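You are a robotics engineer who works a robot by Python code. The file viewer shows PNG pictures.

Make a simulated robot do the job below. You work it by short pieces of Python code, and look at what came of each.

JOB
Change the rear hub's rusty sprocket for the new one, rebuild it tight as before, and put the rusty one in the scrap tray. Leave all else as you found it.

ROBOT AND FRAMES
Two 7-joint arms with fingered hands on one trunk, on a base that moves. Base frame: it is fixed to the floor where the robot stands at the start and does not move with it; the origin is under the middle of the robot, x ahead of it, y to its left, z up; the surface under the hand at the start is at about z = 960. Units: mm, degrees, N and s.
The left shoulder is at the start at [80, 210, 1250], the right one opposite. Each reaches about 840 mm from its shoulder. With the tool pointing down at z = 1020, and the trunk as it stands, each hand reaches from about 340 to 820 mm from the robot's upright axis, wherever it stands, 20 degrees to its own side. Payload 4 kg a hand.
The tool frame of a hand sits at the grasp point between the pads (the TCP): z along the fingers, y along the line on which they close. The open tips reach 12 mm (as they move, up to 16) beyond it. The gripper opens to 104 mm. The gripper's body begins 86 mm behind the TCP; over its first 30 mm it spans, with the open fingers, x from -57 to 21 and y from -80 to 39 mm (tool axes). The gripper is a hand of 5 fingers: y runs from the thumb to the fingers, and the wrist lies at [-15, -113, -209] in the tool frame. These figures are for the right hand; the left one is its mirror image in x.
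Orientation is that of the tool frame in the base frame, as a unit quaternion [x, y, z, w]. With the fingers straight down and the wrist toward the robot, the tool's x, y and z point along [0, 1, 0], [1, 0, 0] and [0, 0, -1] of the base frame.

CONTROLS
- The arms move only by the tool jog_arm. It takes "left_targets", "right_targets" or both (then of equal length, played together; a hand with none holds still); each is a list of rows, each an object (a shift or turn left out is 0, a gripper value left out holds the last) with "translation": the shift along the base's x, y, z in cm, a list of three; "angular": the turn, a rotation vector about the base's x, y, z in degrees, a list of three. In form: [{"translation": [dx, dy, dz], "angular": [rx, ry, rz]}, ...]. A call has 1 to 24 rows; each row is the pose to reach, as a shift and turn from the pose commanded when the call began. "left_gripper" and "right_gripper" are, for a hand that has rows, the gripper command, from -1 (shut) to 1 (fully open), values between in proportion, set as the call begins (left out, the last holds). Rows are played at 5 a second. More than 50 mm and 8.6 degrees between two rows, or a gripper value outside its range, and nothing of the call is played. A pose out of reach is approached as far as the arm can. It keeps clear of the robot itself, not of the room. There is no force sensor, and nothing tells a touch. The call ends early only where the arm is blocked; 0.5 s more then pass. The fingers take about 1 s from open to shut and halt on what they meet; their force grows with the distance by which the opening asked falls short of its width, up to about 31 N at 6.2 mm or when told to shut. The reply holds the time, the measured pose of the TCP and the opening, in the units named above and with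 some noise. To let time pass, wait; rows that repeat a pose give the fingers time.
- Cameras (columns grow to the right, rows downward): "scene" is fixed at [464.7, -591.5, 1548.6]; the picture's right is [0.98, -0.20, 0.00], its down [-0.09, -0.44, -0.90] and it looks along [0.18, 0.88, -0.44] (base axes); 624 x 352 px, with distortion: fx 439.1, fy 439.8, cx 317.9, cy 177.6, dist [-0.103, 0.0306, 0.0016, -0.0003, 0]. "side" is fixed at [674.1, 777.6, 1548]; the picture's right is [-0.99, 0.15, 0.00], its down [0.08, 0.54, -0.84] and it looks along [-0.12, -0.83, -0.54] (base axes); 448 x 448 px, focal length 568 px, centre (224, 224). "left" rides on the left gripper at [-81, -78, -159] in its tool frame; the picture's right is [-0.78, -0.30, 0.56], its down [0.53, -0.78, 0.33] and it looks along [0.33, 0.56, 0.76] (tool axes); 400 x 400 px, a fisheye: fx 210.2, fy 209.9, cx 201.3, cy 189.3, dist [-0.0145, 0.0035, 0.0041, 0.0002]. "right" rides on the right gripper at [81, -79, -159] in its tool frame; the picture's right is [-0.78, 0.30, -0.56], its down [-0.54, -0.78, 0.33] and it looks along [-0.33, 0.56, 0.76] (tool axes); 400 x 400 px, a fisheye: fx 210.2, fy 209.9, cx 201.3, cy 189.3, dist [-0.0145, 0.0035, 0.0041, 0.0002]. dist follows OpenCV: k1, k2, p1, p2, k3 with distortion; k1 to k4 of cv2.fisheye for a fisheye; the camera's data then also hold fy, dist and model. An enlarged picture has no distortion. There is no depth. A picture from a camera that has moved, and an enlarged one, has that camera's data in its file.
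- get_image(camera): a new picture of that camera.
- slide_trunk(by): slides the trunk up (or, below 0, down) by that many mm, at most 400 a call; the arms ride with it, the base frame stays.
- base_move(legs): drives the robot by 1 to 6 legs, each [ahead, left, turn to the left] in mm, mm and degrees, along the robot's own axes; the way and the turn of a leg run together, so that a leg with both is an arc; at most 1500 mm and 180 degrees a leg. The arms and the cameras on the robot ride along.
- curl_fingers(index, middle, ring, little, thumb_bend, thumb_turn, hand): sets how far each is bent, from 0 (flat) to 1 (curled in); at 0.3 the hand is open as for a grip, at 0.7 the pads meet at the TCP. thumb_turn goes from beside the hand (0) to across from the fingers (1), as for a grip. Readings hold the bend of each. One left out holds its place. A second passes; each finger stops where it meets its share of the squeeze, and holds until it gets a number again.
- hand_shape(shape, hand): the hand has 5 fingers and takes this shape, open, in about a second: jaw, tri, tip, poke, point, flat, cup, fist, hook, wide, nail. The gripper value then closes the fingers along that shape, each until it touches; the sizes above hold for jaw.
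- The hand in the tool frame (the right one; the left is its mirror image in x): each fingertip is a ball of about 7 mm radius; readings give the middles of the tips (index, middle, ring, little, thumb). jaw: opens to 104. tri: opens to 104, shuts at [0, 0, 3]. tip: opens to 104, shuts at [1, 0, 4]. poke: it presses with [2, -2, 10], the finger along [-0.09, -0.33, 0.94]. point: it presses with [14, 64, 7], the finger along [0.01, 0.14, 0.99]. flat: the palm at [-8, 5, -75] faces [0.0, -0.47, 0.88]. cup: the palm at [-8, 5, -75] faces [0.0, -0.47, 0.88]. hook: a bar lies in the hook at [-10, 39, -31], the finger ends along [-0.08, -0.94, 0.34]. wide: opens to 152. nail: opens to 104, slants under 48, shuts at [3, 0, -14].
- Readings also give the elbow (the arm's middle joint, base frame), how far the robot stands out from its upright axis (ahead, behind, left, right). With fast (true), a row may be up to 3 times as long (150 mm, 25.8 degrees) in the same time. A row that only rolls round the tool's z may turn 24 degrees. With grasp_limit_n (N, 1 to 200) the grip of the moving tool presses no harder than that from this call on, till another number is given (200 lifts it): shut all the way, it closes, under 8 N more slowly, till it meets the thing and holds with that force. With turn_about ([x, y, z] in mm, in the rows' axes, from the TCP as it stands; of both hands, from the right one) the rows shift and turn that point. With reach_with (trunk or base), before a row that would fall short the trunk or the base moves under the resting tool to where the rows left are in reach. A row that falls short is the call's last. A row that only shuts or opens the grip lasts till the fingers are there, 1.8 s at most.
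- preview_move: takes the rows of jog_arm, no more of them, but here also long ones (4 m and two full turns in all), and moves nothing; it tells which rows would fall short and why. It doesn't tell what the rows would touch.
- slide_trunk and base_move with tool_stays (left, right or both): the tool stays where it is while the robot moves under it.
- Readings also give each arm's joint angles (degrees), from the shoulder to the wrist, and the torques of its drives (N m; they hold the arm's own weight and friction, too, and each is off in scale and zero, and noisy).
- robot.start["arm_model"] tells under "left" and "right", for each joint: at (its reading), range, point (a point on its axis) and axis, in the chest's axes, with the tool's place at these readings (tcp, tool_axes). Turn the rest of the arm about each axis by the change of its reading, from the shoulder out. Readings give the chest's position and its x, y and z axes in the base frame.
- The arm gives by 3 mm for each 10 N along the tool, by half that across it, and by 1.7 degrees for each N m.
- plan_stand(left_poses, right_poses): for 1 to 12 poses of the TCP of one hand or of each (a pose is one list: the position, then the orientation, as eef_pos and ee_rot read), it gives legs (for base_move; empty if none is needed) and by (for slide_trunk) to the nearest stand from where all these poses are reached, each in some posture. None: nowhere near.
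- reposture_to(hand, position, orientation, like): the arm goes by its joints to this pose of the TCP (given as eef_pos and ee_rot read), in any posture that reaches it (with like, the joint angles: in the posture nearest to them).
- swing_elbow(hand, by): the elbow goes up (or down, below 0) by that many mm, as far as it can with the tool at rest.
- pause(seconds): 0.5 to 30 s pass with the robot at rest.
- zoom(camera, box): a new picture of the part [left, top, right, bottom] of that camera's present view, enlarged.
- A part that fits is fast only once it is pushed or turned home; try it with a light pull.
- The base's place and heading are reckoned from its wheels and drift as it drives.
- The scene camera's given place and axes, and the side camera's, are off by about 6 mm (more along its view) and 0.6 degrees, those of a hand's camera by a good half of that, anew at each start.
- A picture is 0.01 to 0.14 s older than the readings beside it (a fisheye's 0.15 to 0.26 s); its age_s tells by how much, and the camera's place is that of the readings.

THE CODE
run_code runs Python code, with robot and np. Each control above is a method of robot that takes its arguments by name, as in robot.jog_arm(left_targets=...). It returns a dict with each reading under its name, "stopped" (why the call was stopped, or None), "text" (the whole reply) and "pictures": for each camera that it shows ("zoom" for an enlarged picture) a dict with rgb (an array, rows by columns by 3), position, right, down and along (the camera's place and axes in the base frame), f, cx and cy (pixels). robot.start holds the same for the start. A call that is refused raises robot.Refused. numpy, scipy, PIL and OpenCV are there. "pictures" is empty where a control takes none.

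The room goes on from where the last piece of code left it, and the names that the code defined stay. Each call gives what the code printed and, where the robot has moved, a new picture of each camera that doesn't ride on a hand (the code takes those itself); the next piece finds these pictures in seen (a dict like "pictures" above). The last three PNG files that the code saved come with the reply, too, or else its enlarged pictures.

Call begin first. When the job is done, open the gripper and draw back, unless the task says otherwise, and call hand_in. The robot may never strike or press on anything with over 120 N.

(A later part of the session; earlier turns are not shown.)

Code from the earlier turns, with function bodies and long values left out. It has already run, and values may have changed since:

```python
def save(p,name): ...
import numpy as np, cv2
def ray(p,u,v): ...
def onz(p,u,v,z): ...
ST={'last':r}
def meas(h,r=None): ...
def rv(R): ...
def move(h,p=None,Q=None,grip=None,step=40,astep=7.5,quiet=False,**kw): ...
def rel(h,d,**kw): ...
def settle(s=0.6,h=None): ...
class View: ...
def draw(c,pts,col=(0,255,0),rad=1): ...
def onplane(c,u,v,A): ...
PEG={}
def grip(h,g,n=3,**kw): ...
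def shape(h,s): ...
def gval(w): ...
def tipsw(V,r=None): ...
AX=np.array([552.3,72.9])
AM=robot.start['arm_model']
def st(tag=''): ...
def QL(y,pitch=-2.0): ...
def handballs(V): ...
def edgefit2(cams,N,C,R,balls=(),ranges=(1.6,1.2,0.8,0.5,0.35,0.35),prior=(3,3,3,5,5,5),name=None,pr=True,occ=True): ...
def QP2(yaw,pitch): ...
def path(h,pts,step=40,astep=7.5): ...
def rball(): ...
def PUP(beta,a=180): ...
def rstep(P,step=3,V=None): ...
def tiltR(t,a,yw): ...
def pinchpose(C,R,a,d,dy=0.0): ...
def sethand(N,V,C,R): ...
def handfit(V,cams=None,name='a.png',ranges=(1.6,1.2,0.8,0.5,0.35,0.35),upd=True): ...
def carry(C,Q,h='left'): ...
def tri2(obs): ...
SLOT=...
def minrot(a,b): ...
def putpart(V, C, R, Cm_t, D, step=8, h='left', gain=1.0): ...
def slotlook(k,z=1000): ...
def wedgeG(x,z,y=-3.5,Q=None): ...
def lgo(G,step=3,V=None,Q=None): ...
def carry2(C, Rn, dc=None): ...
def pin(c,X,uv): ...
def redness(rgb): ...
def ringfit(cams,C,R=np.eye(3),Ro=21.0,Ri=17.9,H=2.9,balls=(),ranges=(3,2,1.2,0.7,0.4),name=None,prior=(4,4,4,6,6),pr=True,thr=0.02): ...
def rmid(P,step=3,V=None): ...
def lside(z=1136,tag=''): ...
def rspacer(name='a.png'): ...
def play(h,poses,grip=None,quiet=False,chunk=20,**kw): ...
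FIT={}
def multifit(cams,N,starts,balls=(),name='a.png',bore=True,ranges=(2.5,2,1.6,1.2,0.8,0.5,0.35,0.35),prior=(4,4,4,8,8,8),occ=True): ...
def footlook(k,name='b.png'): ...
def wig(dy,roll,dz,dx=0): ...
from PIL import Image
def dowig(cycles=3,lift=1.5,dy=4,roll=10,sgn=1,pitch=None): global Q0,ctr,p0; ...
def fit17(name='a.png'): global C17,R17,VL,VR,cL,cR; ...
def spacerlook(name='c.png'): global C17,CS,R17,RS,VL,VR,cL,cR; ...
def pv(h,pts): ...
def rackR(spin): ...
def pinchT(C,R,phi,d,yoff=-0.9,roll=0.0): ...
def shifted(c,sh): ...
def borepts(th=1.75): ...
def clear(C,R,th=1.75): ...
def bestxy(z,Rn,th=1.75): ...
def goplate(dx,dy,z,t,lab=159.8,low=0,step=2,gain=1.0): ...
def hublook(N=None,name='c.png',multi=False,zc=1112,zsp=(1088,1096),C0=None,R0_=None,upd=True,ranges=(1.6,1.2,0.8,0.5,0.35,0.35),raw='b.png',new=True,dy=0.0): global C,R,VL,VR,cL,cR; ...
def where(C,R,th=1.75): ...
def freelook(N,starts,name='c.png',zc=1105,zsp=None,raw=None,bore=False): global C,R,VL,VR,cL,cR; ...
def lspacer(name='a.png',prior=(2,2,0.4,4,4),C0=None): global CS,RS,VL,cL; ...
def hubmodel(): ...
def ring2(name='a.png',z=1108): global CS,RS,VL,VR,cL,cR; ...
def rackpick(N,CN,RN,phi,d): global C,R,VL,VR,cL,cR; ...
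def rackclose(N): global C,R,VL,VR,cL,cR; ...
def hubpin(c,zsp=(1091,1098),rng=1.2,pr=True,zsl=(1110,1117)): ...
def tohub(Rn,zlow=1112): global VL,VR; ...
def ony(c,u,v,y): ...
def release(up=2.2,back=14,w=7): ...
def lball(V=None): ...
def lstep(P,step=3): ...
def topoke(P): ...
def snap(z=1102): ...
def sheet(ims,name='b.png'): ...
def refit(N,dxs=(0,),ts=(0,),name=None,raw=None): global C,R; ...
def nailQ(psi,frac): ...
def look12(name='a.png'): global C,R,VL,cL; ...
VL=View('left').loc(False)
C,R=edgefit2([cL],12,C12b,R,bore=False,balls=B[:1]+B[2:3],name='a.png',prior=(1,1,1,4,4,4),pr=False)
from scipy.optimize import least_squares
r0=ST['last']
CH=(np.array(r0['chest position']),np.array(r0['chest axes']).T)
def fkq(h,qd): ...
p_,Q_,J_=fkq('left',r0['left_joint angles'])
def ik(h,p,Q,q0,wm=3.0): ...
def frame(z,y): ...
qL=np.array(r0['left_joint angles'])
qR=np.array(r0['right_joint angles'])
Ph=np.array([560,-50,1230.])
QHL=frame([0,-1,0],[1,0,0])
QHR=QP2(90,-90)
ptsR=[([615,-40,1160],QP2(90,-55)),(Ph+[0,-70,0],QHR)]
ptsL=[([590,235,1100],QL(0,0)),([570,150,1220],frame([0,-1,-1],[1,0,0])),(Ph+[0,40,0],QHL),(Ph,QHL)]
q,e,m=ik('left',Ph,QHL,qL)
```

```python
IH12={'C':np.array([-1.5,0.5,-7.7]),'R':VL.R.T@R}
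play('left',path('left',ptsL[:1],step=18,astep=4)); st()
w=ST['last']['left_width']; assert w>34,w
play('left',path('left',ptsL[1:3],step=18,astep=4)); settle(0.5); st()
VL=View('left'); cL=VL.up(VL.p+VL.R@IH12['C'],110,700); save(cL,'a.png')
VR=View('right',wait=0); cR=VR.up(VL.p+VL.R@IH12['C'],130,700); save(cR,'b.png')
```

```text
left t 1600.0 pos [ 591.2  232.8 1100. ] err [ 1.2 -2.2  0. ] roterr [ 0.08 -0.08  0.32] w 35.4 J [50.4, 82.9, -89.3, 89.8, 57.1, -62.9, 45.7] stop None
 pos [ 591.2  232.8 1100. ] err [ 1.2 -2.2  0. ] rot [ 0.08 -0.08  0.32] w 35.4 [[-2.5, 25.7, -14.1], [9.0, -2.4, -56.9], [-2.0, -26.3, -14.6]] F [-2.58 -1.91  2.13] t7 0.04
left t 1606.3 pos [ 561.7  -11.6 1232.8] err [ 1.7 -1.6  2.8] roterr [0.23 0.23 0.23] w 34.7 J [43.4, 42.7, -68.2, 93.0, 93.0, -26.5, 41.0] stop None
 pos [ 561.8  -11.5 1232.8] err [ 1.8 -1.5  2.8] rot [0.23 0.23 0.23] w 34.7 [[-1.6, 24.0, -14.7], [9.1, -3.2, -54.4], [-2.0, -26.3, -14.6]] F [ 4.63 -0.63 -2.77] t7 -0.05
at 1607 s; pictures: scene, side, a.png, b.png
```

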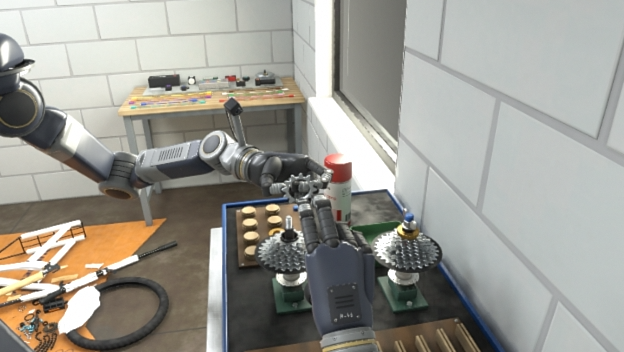

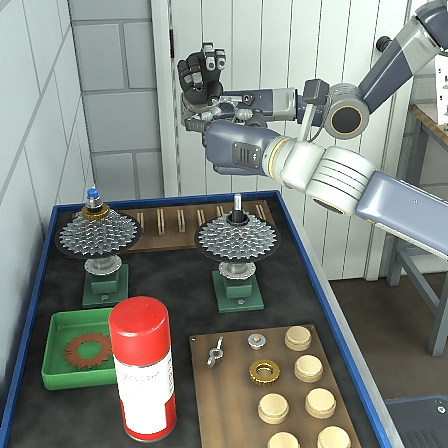

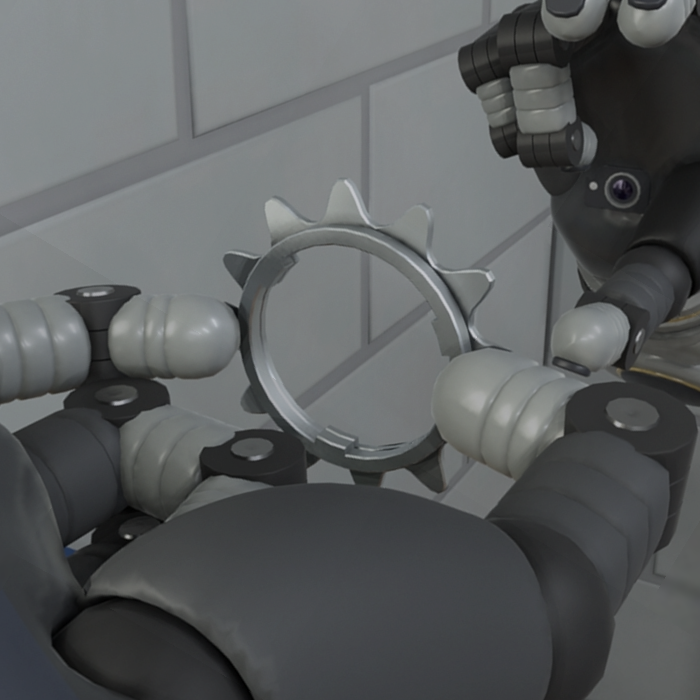

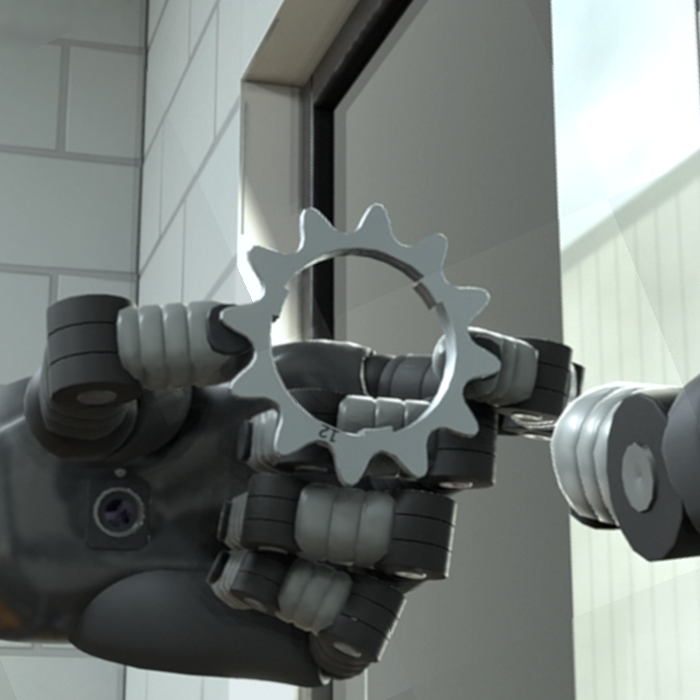

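```python
FLIP=np.diag([-1.,1,-1])
def dball(c,X,r,col=(255,0,255)):
    v=X-np.array(c['position']); d=np.linalg.norm(v); v/=d; a=np.cross(v,[0.3,0.2,1]); a/=np.linalg.norm(a); b=np.cross(v,a)
    t=np.radians(np.arange(0,360,8)); draw(c,X+r*(np.outer(np.cos(t),a)+np.outer(np.sin(t),b)),col)
def relfit(upd=True):
    global VL,VR,cL,cR,CLn,RLn,CRn,RRn
    VL=View('left'); VR=View('right',wait=0)
    Cc=VL.p+VL.R@IH12['C']; Rc=VL.R@IH12['R']
    cL=VL.up(Cc,110,800); cR=VR.up(Cc,110,800); rawL=cL['rgb'].copy(); rawR=cR['rgb'].copy()
    TL=tipsw(VL); TR=tipsw(VR); B=[(TL[0],8.5),(TL[4],9.5),(TR[0],8.5),(TR[1],8.5),(TR[4],9.5)]
    C1,R1=edgefit2([cL],12,Cc,Rc,bore=False,balls=B,name='a.png',prior=(2,2,2,5,5,5),pr=False); print('L',FIT['info'])
    v=C1-cL['position']; v/=np.linalg.norm(v); C1f=C1.copy(); C1=C1+v*((Cc-C1)@R1[:,2])/(v@R1[:,2])
    print(' left tool: free',VL.R.T@(C1f-VL.p),'on plane',VL.R.T@(C1-VL.p),'n',VL.R.T@R1[:,2])
    CLn=C1-1.75*R1[:,2]; RLn=R1@FLIP
    S=[(CLn+np.array([a,0,b]),RLn) for a in (-3,0,3) for b in (-3,0,3)]
    CRn,RRn=multifit([cR],12,S,balls=B[2:],name='b.png',bore=False,prior=(3,3,3,5,5,5))
    v=CRn-cR['position']; v/=np.linalg.norm(v); e=CRn-CLn
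    print(' right fit - left fit',e,'along ray',e@v,'perp',e-v*(e@v),'rot',rv(RRn@RLn.T))
    print(' mid centre in right tool: by left',VR.R.T@(CLn-0.875*RLn[:,2]-VR.p),'by right',VR.R.T@(CRn-0.875*RRn[:,2]-VR.p),'n',VR.R.T@RRn[:,2],VR.R.T@RLn[:,2])
    for nm,c in (('a.png',cL),('b.png',cR)):
        c['rgb']=np.array(Image.open(nm).convert('RGB')) if np.array(Image.open(nm)).shape==c['rgb'].shape else c['rgb']
        for X,r_ in ((TL[0],7),(TL[4],7.5),(TR[0],7),(TR[1],7),(TR[4],7.5)): dball(c,X,r_)
        save(c,nm)
    print(' widths',VL.r['left_width'],VR.r['right_width'])
move('left',Ph+[0,-2,0],step=10,quiet=True)
pL,QLm=meas('left'); Cm=pL+QLm@(IH12['C']+[0,0,0.875]); pR,QRm=meas('right')
tg=Cm-QRm@np.array([-0.4,0.2,3.0+18]); print(tg,pR)
rel('right',tg-pR,step=10); relfit()
```

```text
[ 561.65  -67.88 1231.33] [ 556.6 -120.  1231.4]
right t 1610.2 pos [ 560.8  -66.6 1231.9] err [-4.25  1.28  1.97] roterr [ 0.    0.16 -0.16] w 61.0 J [9.6, 44.8, -5.0, 42.1, -49.6, 97.0, 91.0] stop None
L [(199, 169)]
 left tool: free [-1.24  0.55 -5.94] on plane [-2.13 -0.36 -7.7 ] n [-0.02  0.02 -1.  ]
scores [265, 265, 264, 264, 109, 102, 100, 98, 79]
fit2 N 12 C [ 561.91  -49.43 1233.36] off [   9.61 -122.33] tilt 89.3 low az -90 yaw -84.3 [(299, 266)]
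 right fit - left fit [ 2.1  -1.5  -0.99] along ray -0.802876679496207 perp [ 2.41 -0.82 -0.7 ] rot [-0.68 -0.16  0.28]
 mid centre in right tool: by left [ 2.37  2.9  19.45] by right [ 0.28  1.9  17.96] n [ 0.01 -0.01 -1.  ] [ 0.01 -0.02 -1.  ]
 widths 34.7 61.0
at 1611 s; pictures: scene, side, a.png, b.png
```

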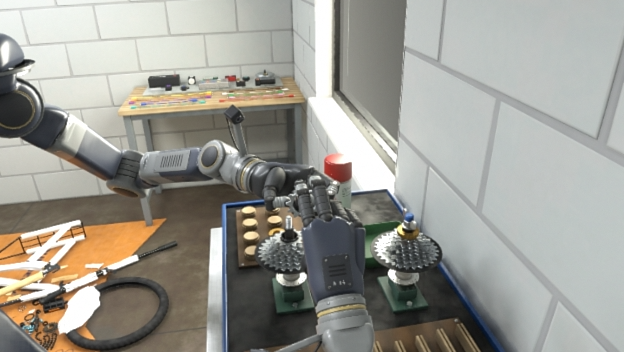

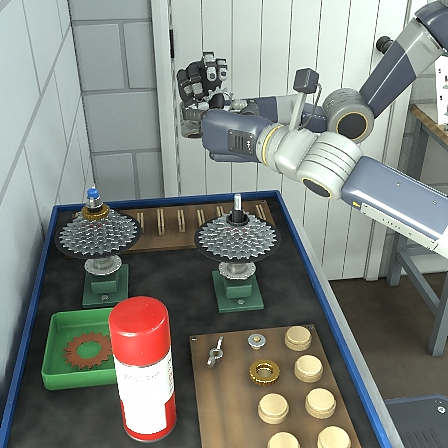

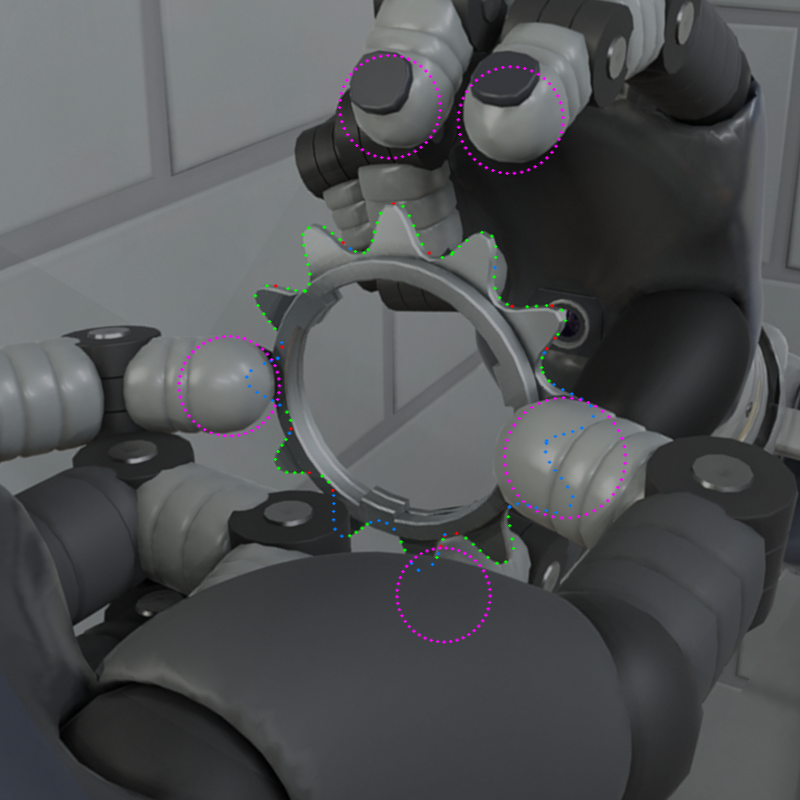

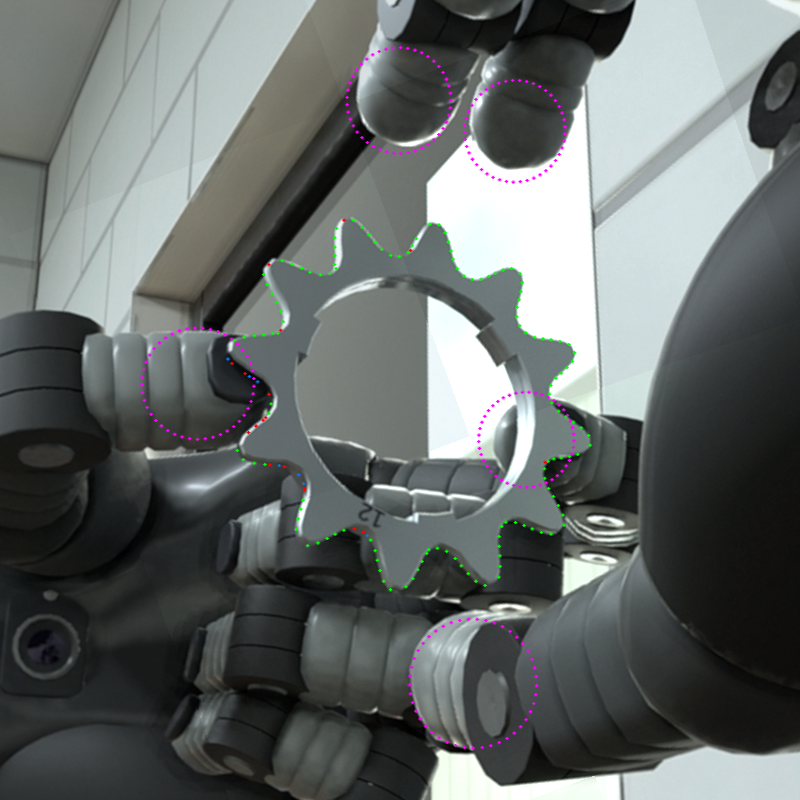

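```python
rel('right',VR.R@np.array([1.3,1.4,15.9]),step=4); relfit()
```

```text
right t 1612.0 pos [ 561.6  -51.6 1232.6] err [-2.18  0.38  1.27] roterr [0.   0.08 0.08] w 61.0 J [7.9, 44.3, -5.3, 43.0, -49.4, 95.2, 90.3] stop None
L [(206, 191)]
 left tool: free [-1.5   0.25 -6.56] on plane [-2.08 -0.35 -7.71] n [-0.02  0.02 -1.  ]
scores [280, 279, 279, 278, 112, 102, 96, 91, 91]
fit2 N 12 C [ 561.89  -50.02 1233.59] off [   9.59 -122.92] tilt 89.0 low az -90 yaw -83.9 [(306, 280)]
 right fit - left fit [ 2.03 -2.08 -0.72] along ray -1.1425259021317875 perp [ 2.51 -1.14 -0.28] rot [-0.15 -0.14  0.51]
 mid centre in right tool: by left [1.96 2.04 4.48] by right [-0.06  1.32  2.4 ] n [ 0.01 -0.02 -1.  ] [ 0.02 -0.02 -1.  ]
 widths 34.7 61.0
at 1613 s; pictures: scene, side, a.png, b.png
```

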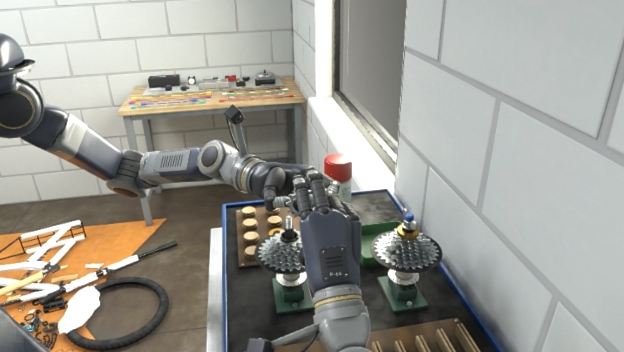

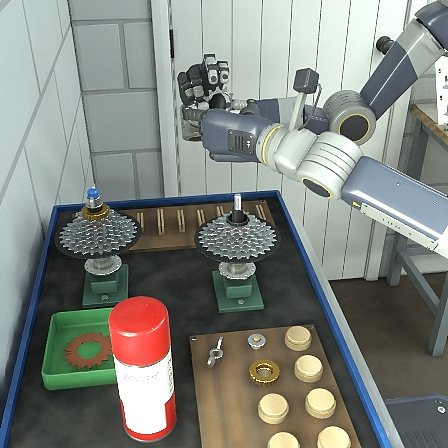

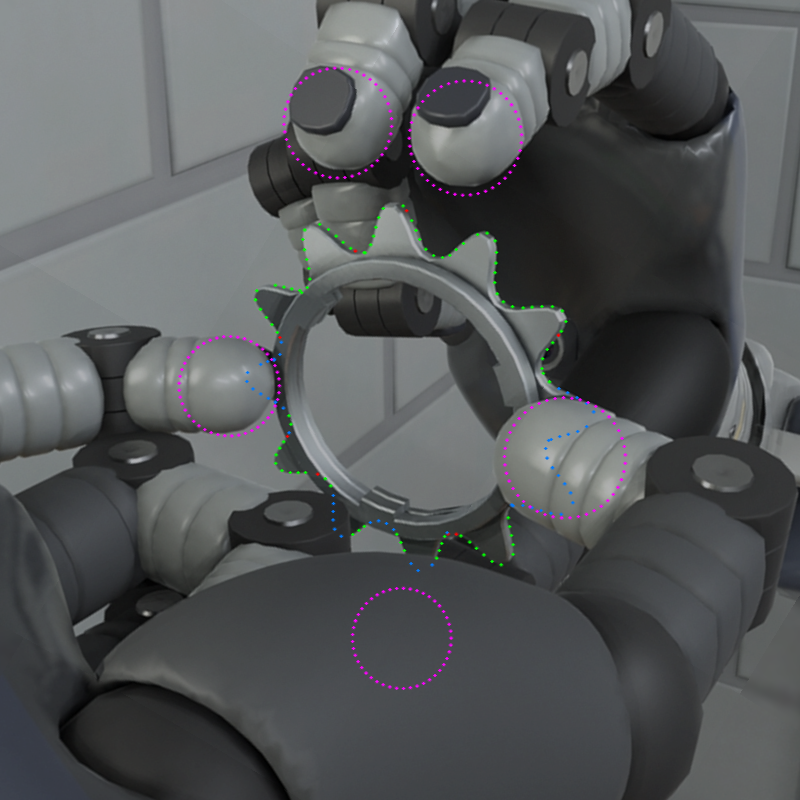

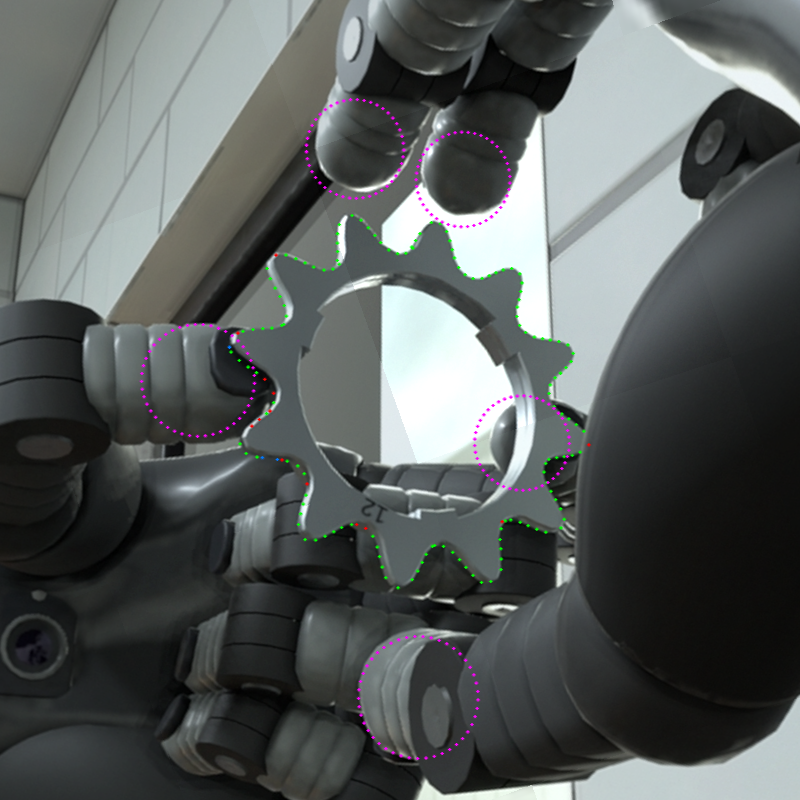

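```python
rel('right',VR.R@np.array([0.8,0.6,0.8]),step=4,quiet=True)
w,T=grip('right',gval(55),n=4,grasp_limit_n=4); print(w,T[[0,1,4]].tolist())
w,T=grip('right',gval(42),n=8,grasp_limit_n=4); print(w,T[[0,1,4]].tolist())
relfit()
```

```text
54.9 [[8.9, 33.6, 3.9], [-8.9, 35.0, 4.1], [1.0, -36.3, 2.9]]
41.5 [[9.3, 27.7, 3.9], [-8.5, 27.6, 3.7], [0.0, -28.7, 3.0]]
L [(59, 46)]
 left tool: free [-1.3  -0.39 -8.37] on plane [-0.95 -0.03 -7.67] n [ 0.12  0.07 -0.99]
scores [115, 110, 98, 89, 86, 83, 73, 70, 67]
fit2 N 12 C [ 551.4   -58.74 1229.24] off [  -0.9  -131.64] tilt 78.1 low az -94 yaw -94.8 [(177, 111)]
 right fit - left fit [ -8.65 -10.83  -4.17] along ray -14.059209047006076 perp [-3.07  0.87  1.27] rot [-5.38  0.8  -0.45]
 mid centre in right tool: by left [ 1.64 -0.26  1.92] by right [10.28 -4.52 -8.93] n [ 0.07  0.21 -0.98] [ 0.07  0.11 -0.99]
 widths 27.6 41.5
at 1618 s; pictures: scene, side, a.png, b.png
```

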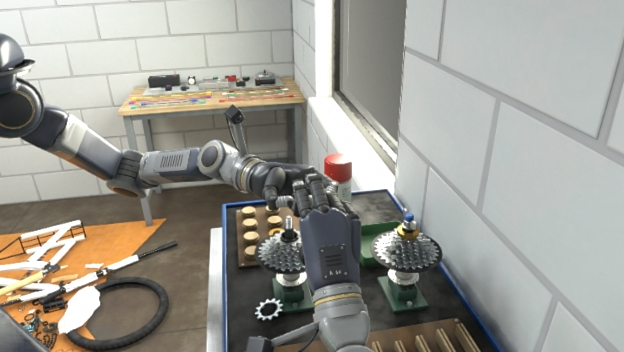

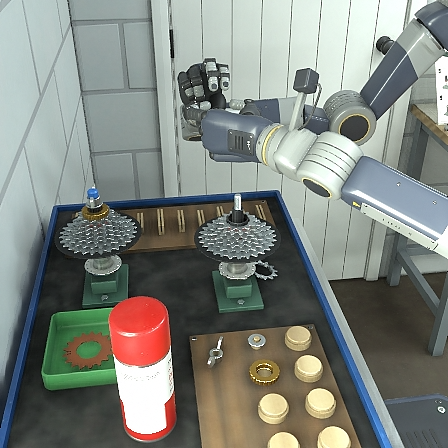

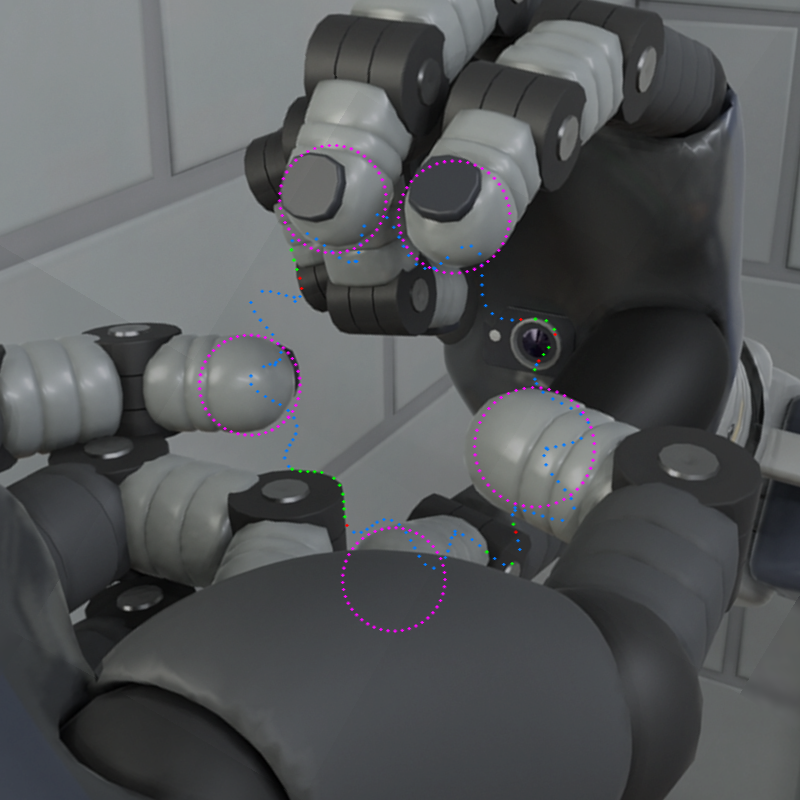

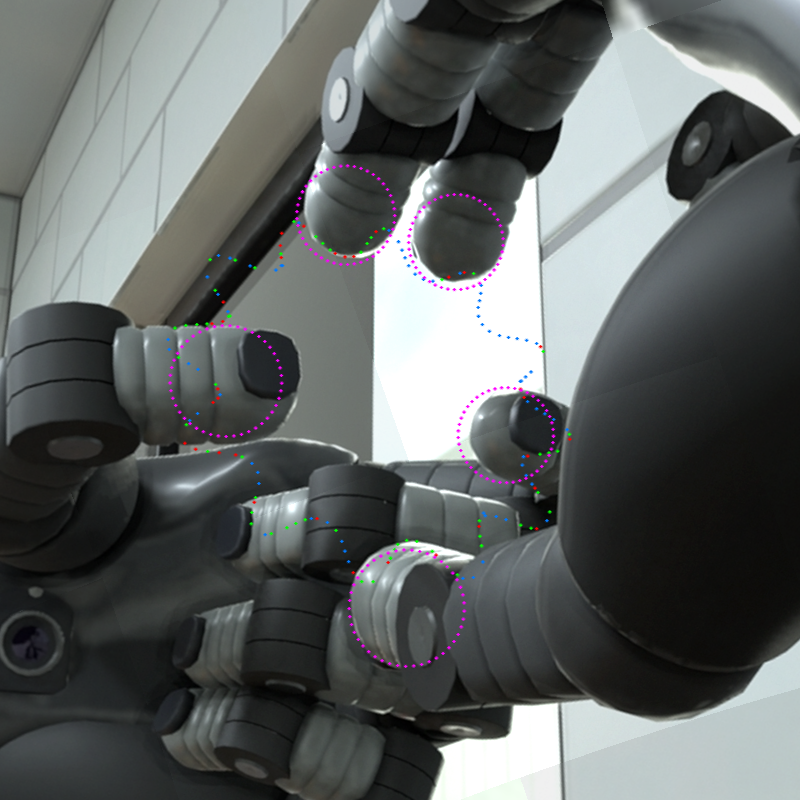

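```python
settle(1.0)
z1=robot.zoom(camera='scene',box=[225,270,330,340])['pictures']['zoom']; save(z1,'a.png')
z2=robot.zoom(camera='side',box=[215,235,305,325])['pictures']['zoom']; save(z2,'b.png')
print(z1['rgb'].shape,z2['rgb'].shape)
print(onz(seen['scene'],268,309,962),onz(seen['side'],263,270,962))
```

```text
(350, 624, 3) (448, 448, 3)
[494.86  39.67 962.  ] [497.22  27.78 962.  ]
at 1619 s; pictures: scene, side, a.png, b.png
```

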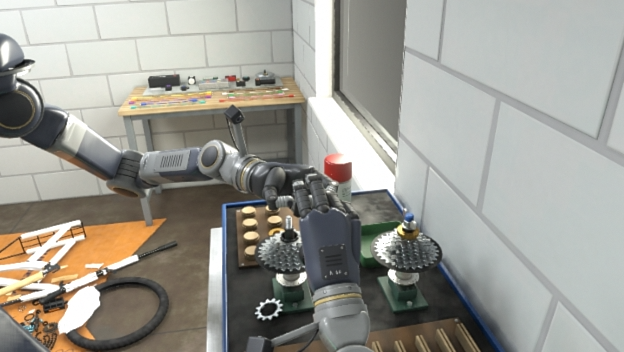

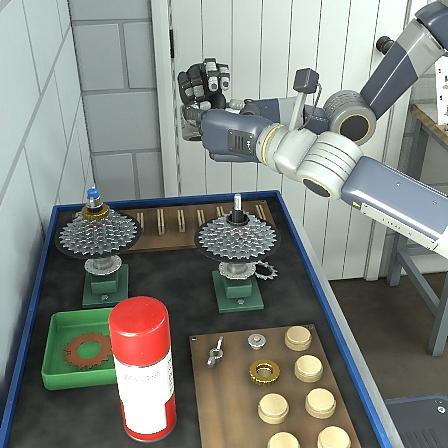

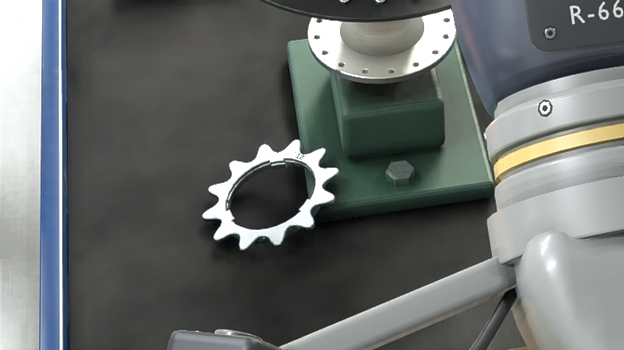

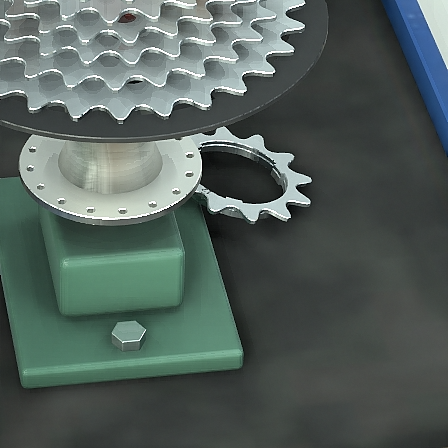

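```python
import linecache,re
ks=sorted([k for k in linecache.cache if re.fullmatch(r'code\d+',k)],key=lambda k:int(k[4:])); print(len(ks),ks[:3],ks[-3:])
SRC={k:''.join(linecache.cache[k][2]) for k in ks}
for k in ks:
    s=SRC[k]
    tags=[t for t in ("'nail'","'tri'","'tip'","'jaw'","'poke'","curl(","grasp_limit") if t in s]
    if tags: print(k,tags,len(s))
```

```text
307 ['code0', 'code1', 'code2'] ['code304', 'code305', 'code306']
code25 ["'nail'", "'tri'", "'tip'"] 805
code26 ["'tri'"] 1043
code28 ['grasp_limit'] 273
code34 ["'poke'"] 385
code36 ["'tip'"] 1307
code37 ["'tip'"] 438
code44 ["'tri'"] 417
code45 ['grasp_limit'] 369
code50 ['grasp_limit'] 199
code55 ['grasp_limit'] 398
code56 ['grasp_limit'] 374
code59 ['grasp_limit'] 680
code62 ['grasp_limit'] 695
code65 ['grasp_limit'] 777
code73 ['grasp_limit'] 422
code75 ['grasp_limit'] 213
code76 ['grasp_limit'] 424
code82 ['grasp_limit'] 301
code87 ["'nail'", 'grasp_limit'] 518
code88 ["'tri'", 'grasp_limit'] 682
code90 ['grasp_limit'] 537
code91 ['grasp_limit'] 486
code92 ['grasp_limit'] 1089
code93 ['grasp_limit'] 360
code94 ['curl(', 'grasp_limit'] 647
code95 ['curl(', 'grasp_limit'] 412
code96 ['curl('] 637
code98 ['curl(', 'grasp_limit'] 466
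code103 ["'tri'", 'grasp_limit'] 341
code107 ['grasp_limit'] 746
code108 ["'nail'", 'grasp_limit'] 478
code109 ["'tri'"] 227
code111 ['curl(', 'grasp_limit'] 681
code113 ['curl(', 'grasp_limit'] 363
code115 ['curl('] 601
code118 ['curl('] 944
code123 ["'poke'"] 563
code134 ['grasp_limit'] 383
code152 ['grasp_limit'] 412
code154 ["'nail'", 'grasp_limit'] 605
code158 ['grasp_limit'] 599
code163 ["'poke'", 'grasp_limit'] 625
code187 ['grasp_limit'] 52
code191 ["'nail'"] 253
code193 ["'nail'"] 141
code195 ['grasp_limit'] 207
code212 ["'poke'"] 588
code215 ['grasp_limit'] 379
code235 ["'tri'"] 622
code237 ['grasp_limit'] 783
code245 ['grasp_limit'] 1359
code255 ["'poke'"] 969
code257 ["'tri'"] 848
code258 ['grasp_limit'] 408
code267 ["'nail'"] 479
code272 ["'poke'"] 771
code278 ["'nail'"] 902
code285 ['grasp_limit'] 101
code286 ['grasp_limit'] 631
code295 ['grasp_limit'] 137
code296 ['grasp_limit'] 412
code300 ["'tri'", 'grasp_limit'] 162
code304 ['grasp_limit'] 222
code306 ["'nail'", "'tri'", "'tip'", "'jaw'", "'poke'", 'curl(', 'grasp_limit'] 353
at 1619 s; pictures: none, as the robot has not moved
```

```python
grip('right',gval(64),n=3,grasp_limit_n=10)
rel('right',[0,-80,0],step=20,quiet=True)
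move('left',[520,120,1230],frame([0,-1,-1],[1,0,0]),step=25,quiet=True)
move('left',[500,200,1200],QL(0,0),step=25,quiet=True)
move('right',[600,-200,1230],QP2(90,-50),step=25,quiet=True)
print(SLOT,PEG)
z1=robot.zoom(camera='scene',box=[200,215,510,352])['pictures']['zoom']; save(z1,'a.png')
z2=robot.zoom(camera='side',box=[120,170,330,380])['pictures']['zoom']; save(z2,'b.png')
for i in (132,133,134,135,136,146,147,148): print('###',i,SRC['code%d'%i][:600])
```

```text
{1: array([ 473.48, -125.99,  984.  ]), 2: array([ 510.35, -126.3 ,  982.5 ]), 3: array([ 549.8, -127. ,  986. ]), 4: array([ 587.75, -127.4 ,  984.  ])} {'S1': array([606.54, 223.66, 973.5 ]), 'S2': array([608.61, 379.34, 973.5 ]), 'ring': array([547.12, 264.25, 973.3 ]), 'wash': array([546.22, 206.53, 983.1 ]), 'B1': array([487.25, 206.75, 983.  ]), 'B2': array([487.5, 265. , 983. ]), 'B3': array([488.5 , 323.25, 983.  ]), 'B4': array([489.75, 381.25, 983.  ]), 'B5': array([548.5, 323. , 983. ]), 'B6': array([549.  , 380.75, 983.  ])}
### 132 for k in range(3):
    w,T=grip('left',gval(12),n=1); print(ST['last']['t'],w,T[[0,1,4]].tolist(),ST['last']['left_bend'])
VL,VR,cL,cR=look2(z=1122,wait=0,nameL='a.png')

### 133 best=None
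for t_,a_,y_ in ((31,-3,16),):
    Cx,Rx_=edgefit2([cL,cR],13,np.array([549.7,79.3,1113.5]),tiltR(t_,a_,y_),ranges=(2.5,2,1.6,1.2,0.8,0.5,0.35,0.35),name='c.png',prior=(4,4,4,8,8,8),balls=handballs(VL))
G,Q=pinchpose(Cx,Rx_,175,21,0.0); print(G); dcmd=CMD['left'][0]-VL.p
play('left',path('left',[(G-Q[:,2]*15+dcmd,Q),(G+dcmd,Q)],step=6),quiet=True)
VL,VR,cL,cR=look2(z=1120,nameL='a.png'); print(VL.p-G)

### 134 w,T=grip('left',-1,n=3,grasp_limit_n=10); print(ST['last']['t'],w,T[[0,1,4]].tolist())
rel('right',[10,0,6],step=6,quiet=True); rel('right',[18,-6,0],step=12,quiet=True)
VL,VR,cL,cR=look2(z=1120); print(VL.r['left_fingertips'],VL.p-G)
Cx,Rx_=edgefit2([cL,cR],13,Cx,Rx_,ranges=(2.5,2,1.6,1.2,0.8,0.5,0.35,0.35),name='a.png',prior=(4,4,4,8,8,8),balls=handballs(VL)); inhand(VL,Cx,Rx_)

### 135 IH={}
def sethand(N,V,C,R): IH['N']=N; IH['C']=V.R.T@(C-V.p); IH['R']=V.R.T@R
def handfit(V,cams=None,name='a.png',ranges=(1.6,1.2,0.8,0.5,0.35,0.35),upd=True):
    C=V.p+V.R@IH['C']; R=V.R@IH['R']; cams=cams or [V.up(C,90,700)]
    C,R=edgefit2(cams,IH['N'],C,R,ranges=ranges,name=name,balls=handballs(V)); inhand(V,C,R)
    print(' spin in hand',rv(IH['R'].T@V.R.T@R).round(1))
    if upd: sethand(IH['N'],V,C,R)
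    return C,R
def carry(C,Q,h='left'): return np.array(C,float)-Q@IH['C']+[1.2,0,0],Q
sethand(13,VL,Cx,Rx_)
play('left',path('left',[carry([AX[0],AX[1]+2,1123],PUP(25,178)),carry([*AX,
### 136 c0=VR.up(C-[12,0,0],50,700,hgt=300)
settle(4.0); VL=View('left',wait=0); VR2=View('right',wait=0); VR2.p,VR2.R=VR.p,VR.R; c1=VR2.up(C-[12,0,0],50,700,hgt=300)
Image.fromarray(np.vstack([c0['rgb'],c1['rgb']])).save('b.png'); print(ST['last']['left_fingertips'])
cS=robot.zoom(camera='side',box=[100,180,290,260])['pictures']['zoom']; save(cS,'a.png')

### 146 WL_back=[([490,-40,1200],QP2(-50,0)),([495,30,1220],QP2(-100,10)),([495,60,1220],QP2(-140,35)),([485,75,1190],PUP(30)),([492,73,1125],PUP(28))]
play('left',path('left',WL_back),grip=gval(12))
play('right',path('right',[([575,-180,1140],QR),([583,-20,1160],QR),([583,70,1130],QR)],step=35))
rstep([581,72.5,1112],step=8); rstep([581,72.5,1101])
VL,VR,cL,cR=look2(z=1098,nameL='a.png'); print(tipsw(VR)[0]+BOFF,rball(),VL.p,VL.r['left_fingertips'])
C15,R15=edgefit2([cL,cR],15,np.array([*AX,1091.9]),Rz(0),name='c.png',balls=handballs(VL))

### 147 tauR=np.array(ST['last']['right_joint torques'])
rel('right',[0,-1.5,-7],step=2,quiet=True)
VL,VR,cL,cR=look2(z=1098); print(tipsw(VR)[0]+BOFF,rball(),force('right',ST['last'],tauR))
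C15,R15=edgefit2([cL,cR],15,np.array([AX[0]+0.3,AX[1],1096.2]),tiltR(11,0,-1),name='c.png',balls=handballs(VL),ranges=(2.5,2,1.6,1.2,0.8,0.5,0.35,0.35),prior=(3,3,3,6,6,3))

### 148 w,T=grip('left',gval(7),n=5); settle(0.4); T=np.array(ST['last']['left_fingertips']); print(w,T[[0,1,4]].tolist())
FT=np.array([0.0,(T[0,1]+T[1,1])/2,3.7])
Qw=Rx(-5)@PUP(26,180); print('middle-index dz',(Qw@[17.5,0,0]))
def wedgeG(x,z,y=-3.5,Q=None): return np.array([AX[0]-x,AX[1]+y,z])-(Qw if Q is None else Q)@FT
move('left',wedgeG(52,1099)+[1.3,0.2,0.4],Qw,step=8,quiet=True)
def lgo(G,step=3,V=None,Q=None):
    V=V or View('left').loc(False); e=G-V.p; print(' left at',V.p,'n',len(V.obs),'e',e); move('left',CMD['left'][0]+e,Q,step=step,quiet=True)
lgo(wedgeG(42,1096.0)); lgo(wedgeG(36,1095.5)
at 1627 s; pictures: scene, side, a.png, b.png
```

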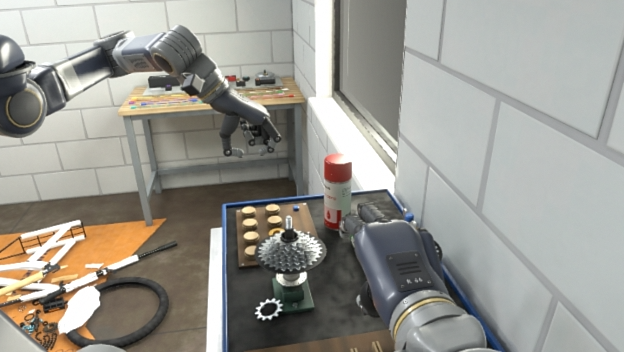

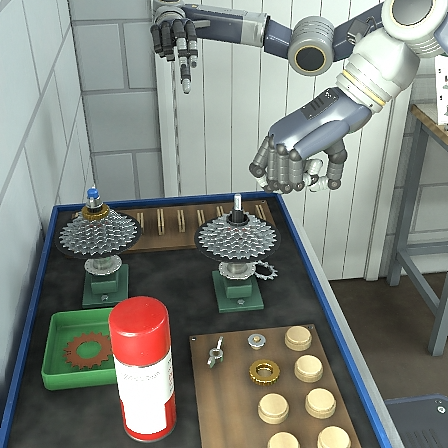

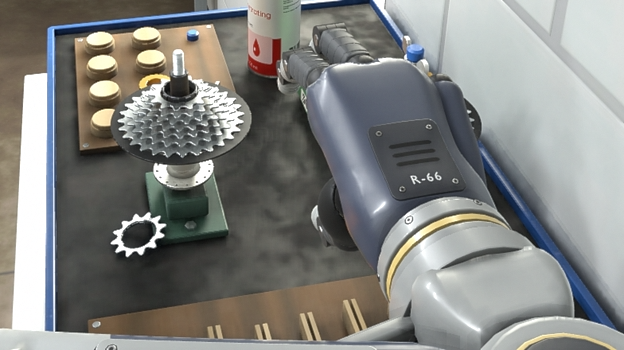

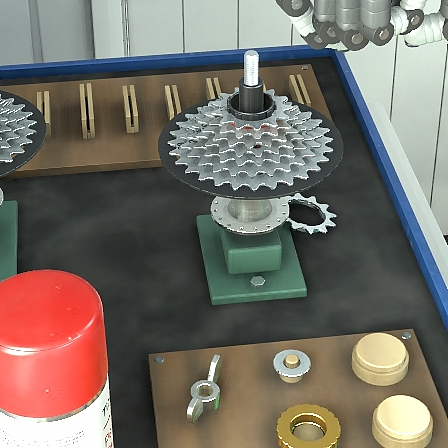

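```python
print('rack edge',onz(z1,88,320,968.5),onz(z1,378,277,968.5),'foot',onz(z1,228,230,970),onz(z1,145,173,970),onz(z2,212,297,970),onz(z2,305,290,970),'rim',onz(z1,53,200,972))
PT=np.array([14,64,0.])
QD=QP2(72,-12); qR=np.array(ST['last']['right_joint angles'])
for X in ([490,20,1040],[490,25,968],[490,-40,968],[575,-32,968]):
    q,e,m=ik('right',np.array(X)-QD@PT,QD,qR); print(X,q.round(0),round(e,1),round(m),fkq('right',q)[2][[3,5]].round(0).tolist())
pts=[(np.array([520,-80,1170.])-QP2(80,-30)@PT,QP2(80,-30)),(np.array([484,-15,1060.])-QD@PT,QD)]
print(pv('right',pts+[(np.array(X)-QD@PT,QD) for X in ([490,25,968],[490,-40,968],[575,-32,968])]))
```

```text
rack edge [444.56 -60.49 968.5 ] [699.67 -63.01 968.5 ] foot [579.61  19.33 970.  ] [511.01 117.69 970.  ] [585.4  124.78 970.  ] [518.06 127.02 970.  ] rim [417.41  92.12 972.  ]
[490, 20, 1040] [  43.   42.  -68.   90. -108.   67.  137.] 0.0 35 [[213.0, -355.0, 1117.0], [451.0, -195.0, 1208.0]]
[490, 25, 968] [  44.   37.  -74.   83. -108.   59.  128.] 0.0 44 [[195.0, -345.0, 1102.0], [451.0, -190.0, 1136.0]]
[490, -40, 968] [  54.   39.  -76.   82. -101.   64.  119.] 0.0 51 [[174.0, -369.0, 1107.0], [451.0, -255.0, 1136.0]]
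[575, -32, 968] [ 33.  47. -62.  59. -95.  63. 112.] 0.1 52 [[250.0, -342.0, 1134.0], [536.0, -247.0, 1136.0]]
every row is in reach
at 1627 s; pictures: scene, side
```

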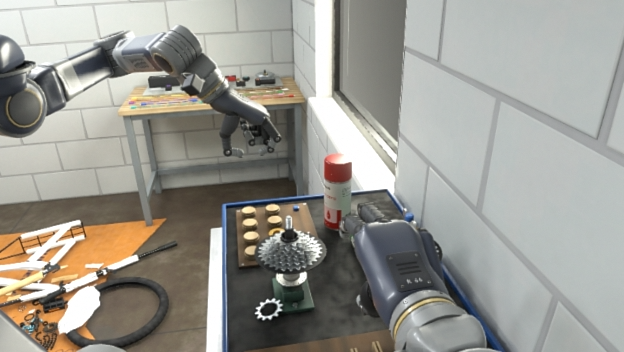

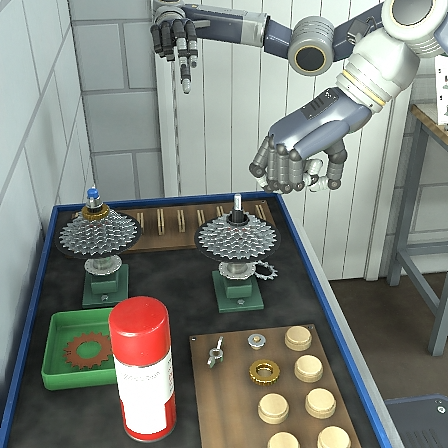

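```python
grip('right',1,n=1,grasp_limit_n=200); shape('right','point'); print(ST['last']['right_fingertips'],ST['last']['right_bend'])
play('right',path('right',pts[:1]+[(np.array([478,-25,1100.])-QD@PT,QD),(np.array([482,-5,1020.])-QD@PT,QD)],step=25))
move('left',[450,190,1130],QL(-30,0),step=25,quiet=True)
VL=View('left').loc(); VR=View('right',wait=0).loc(); print(tipsw(VR)[0])
cL=VL.up([496,33,968],120,700); cR=VR.up([496,33,968],120,700); save(cL,'a.png'); save(cR,'b.png')
```

```text
[[12.9, 60.9, 1.8], [-9.8, -8.1, -51.8], [-24.8, -10.0, -60.0], [-38.1, -11.5, -61.1], [18.1, 34.0, -27.0]] [0.27, 0.96, 0.98, 0.96, 0.99, 0.57]
right t 1637.6 pos [ 473.7  -67.9 1010.1] err [-2.27  0.96  3.41] roterr [ 0.08 -0.06 -0.28] w 0.0 J [34.6, 26.6, -44.4, 92.0, -120.1, 81.7, 126.4] stop None
left loc ['r1', 'r2', 'p2', 'p3'] shift [ 1.26 -0.16  0.87 -0.   -0.05 -0.04] res 0.4562543572282104 tcp [ 450.9   188.53 1132.08]
right loc ['r1', 'r2'] shift [-0.56 -0.14  0.59 -0.    0.01 -0.02] res 0.3144089707752838 tcp [ 473.65  -67.52 1010.01]
[ 479.35   -8.43 1019.37]
at 1640 s; pictures: scene, side, a.png, b.png
```

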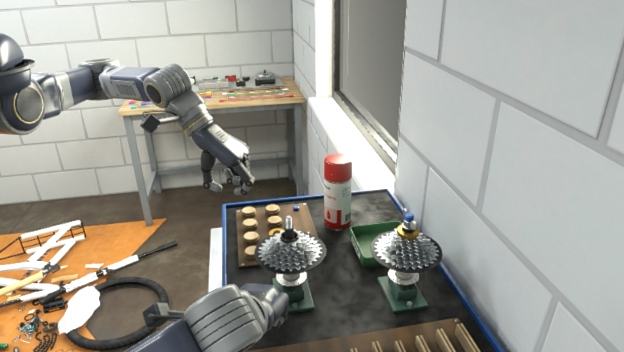

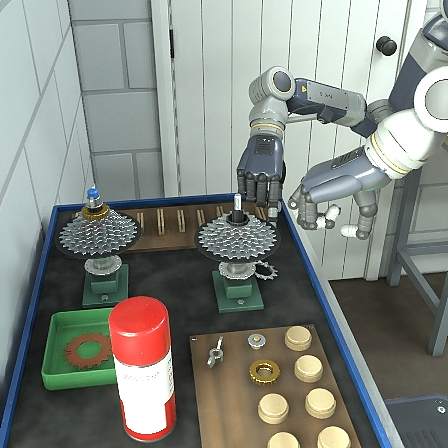

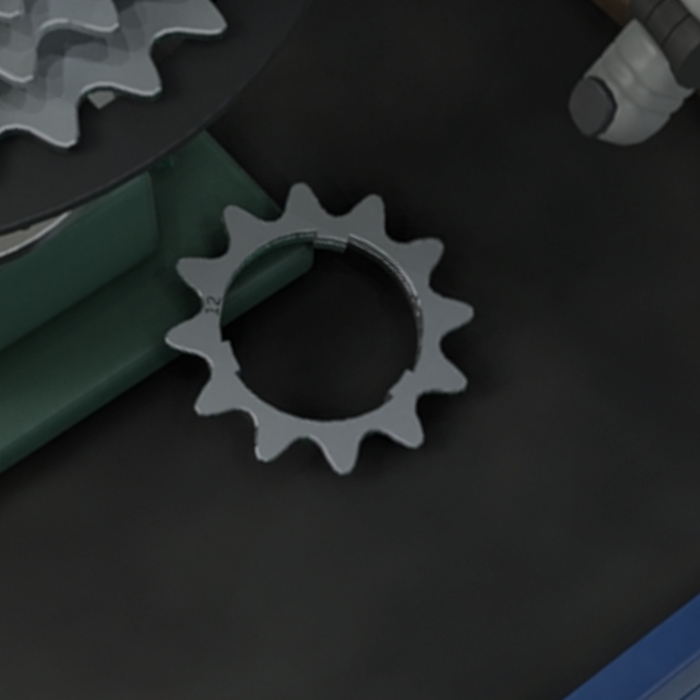

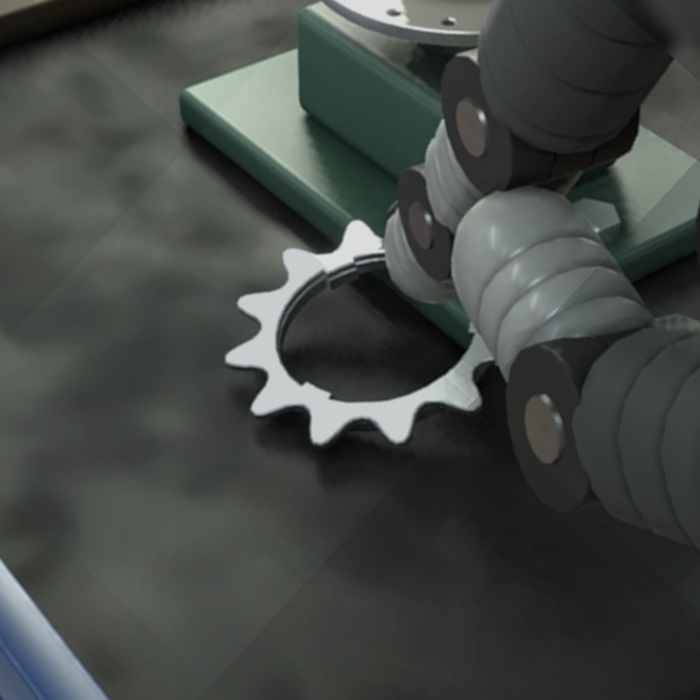

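```python
C0=onz(cL,320,328,969.5); Lb=onz(cL,212,305,974); lab=np.degrees(np.arctan2(*(Lb-C0)[1::-1])); print(C0,lab)
TR=tipsw(VR); BR=[(TR[0],9),(TR[4],12),(TR[0]+VR.R@[0,0,-15],11),(TR[4]+VR.R@[0,-12,-8],14)]
S=[(C0,tiltR(13,195,lab+d)) for d in (-12,-6,0,6,12)]
C,R=multifit([cL,cR],12,S,balls=BR,bore=False); print('x axis az',np.degrees(np.arctan2(R[1,0],R[0,0])))
for uv in ((332,241),(228,358),(402,385)):
    X=onplane(cL,*uv,C,R[:,2])[1] if False else None
    o,d=np.array(cL['position']),ray(cL,*uv); d=np.array(d[1] if isinstance(d,tuple) else d); X=o+d*((C-o)@R[:,2])/(d@R[:,2]); v=R.T@(X-C); print('tab',np.degrees(np.arctan2(v[1],v[0])),np.hypot(*v[:2]))
```

```text
[501.99  34.74 969.5 ] 44.9595742181522
scores [425, 425, 424, 164, 123]
fit2 N 12 C [502.25  34.21 970.49] off [-50.05 -38.69] tilt 12.2 low az 176 yaw 44.5 [(312, 291), (191, 132)]
x axis az 45.29253547866695
tab -90.14292083221494 15.507471381108669
tab 31.35856442909836 17.49427684001696
tab 148.42400334686286 17.62090135834138
at 1640 s; pictures: a.png
```

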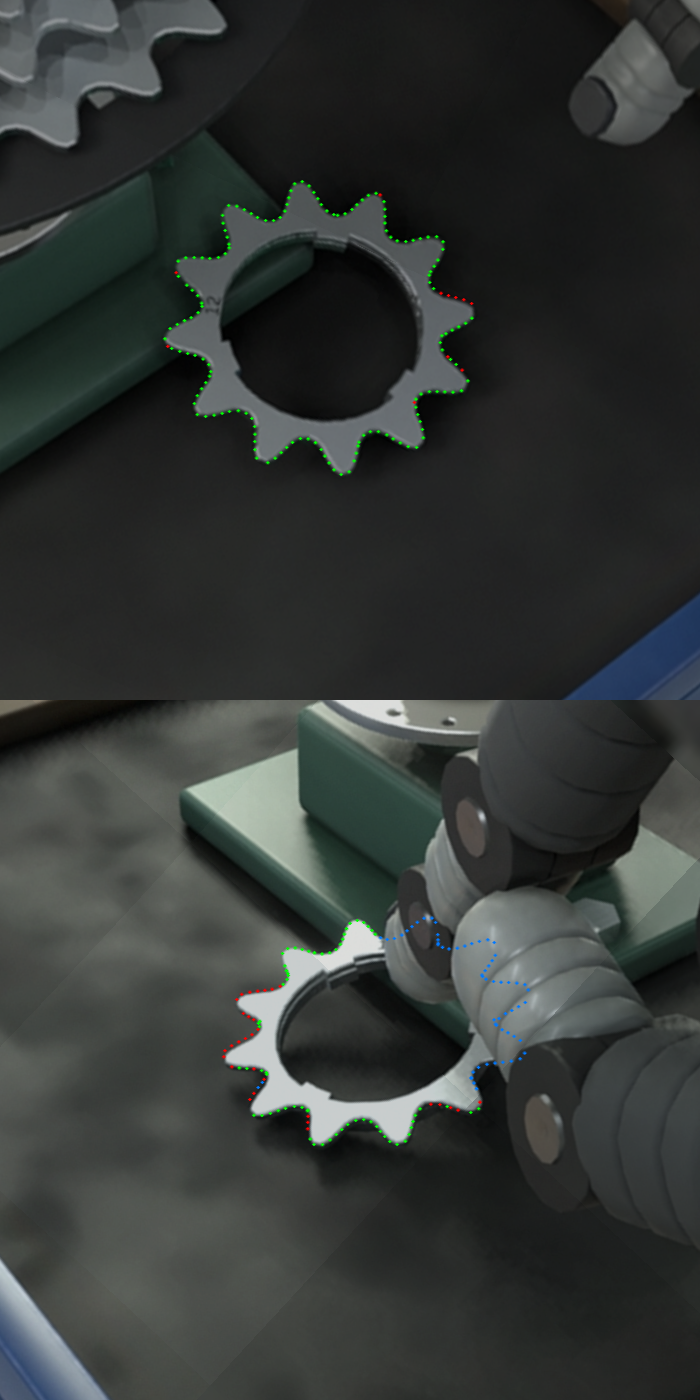

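```python
def rtip_(V=None):
    V=V or View('right').loc(False); return tipsw(V)[0]
def rgo(P,step=4,gain=1.0):
    B=rtip_(); e=np.array(P,float)-B; print(' ball',B,'e',e); rel('right',e*gain,step=step,quiet=True)
def matlook(C0,R0_,name='a.png',multi=None,w=110,balls=None):
    global VL,VR,cL,cR,C,R
    VL=View('left').loc(False); VR=View('right',wait=0).loc(False)
    cL=VL.up(C0,w,700); cR=VR.up(C0,w,700,hgt=560); TR=tipsw(VR)
    BR=[(TR[0],9),(TR[4],12),(TR[0]+VR.R@[0,0,-15],11),(TR[0]+VR.R@[0,0,-30],12),(TR[4]+VR.R@[0,-12,-8],14)]+(handballs(VL) if balls is None else balls)
    S=multi or [(C0,R0_)]
    C,R=multifit([cL,cR],12,S,balls=BR,bore=False,name=name)
    print(' obs',len(VL.obs),len(VR.obs),'label az %.1f'%np.degrees(np.arctan2(R[1,0],R[0,0])),'right ball',TR[0])
    return C,R
rgo([492,22,995],step=8); rgo([494.5,27,978]); 
z2=robot.zoom(camera='side',box=[215,170,325,300])['pictures']['zoom']; save(z2,'b.png')
C,R=matlook(C,R)
```

```text
ball [ 479.37   -8.42 1019.36] e [ 12.63  30.42 -24.36]
 ball [492.72  21.58 994.3 ] e [  1.78   5.42 -16.3 ]
scores [340]
fit2 N 12 C [502.48  34.01 969.96] off [-49.82 -38.89] tilt 11.9 low az 174 yaw 44.3 [(255, 243), (121, 97)]
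 obs 4 1 label az 45.0 right ball [494.14  28.28 977.15]
at 1644 s; pictures: scene, side, b.png, a.png
```

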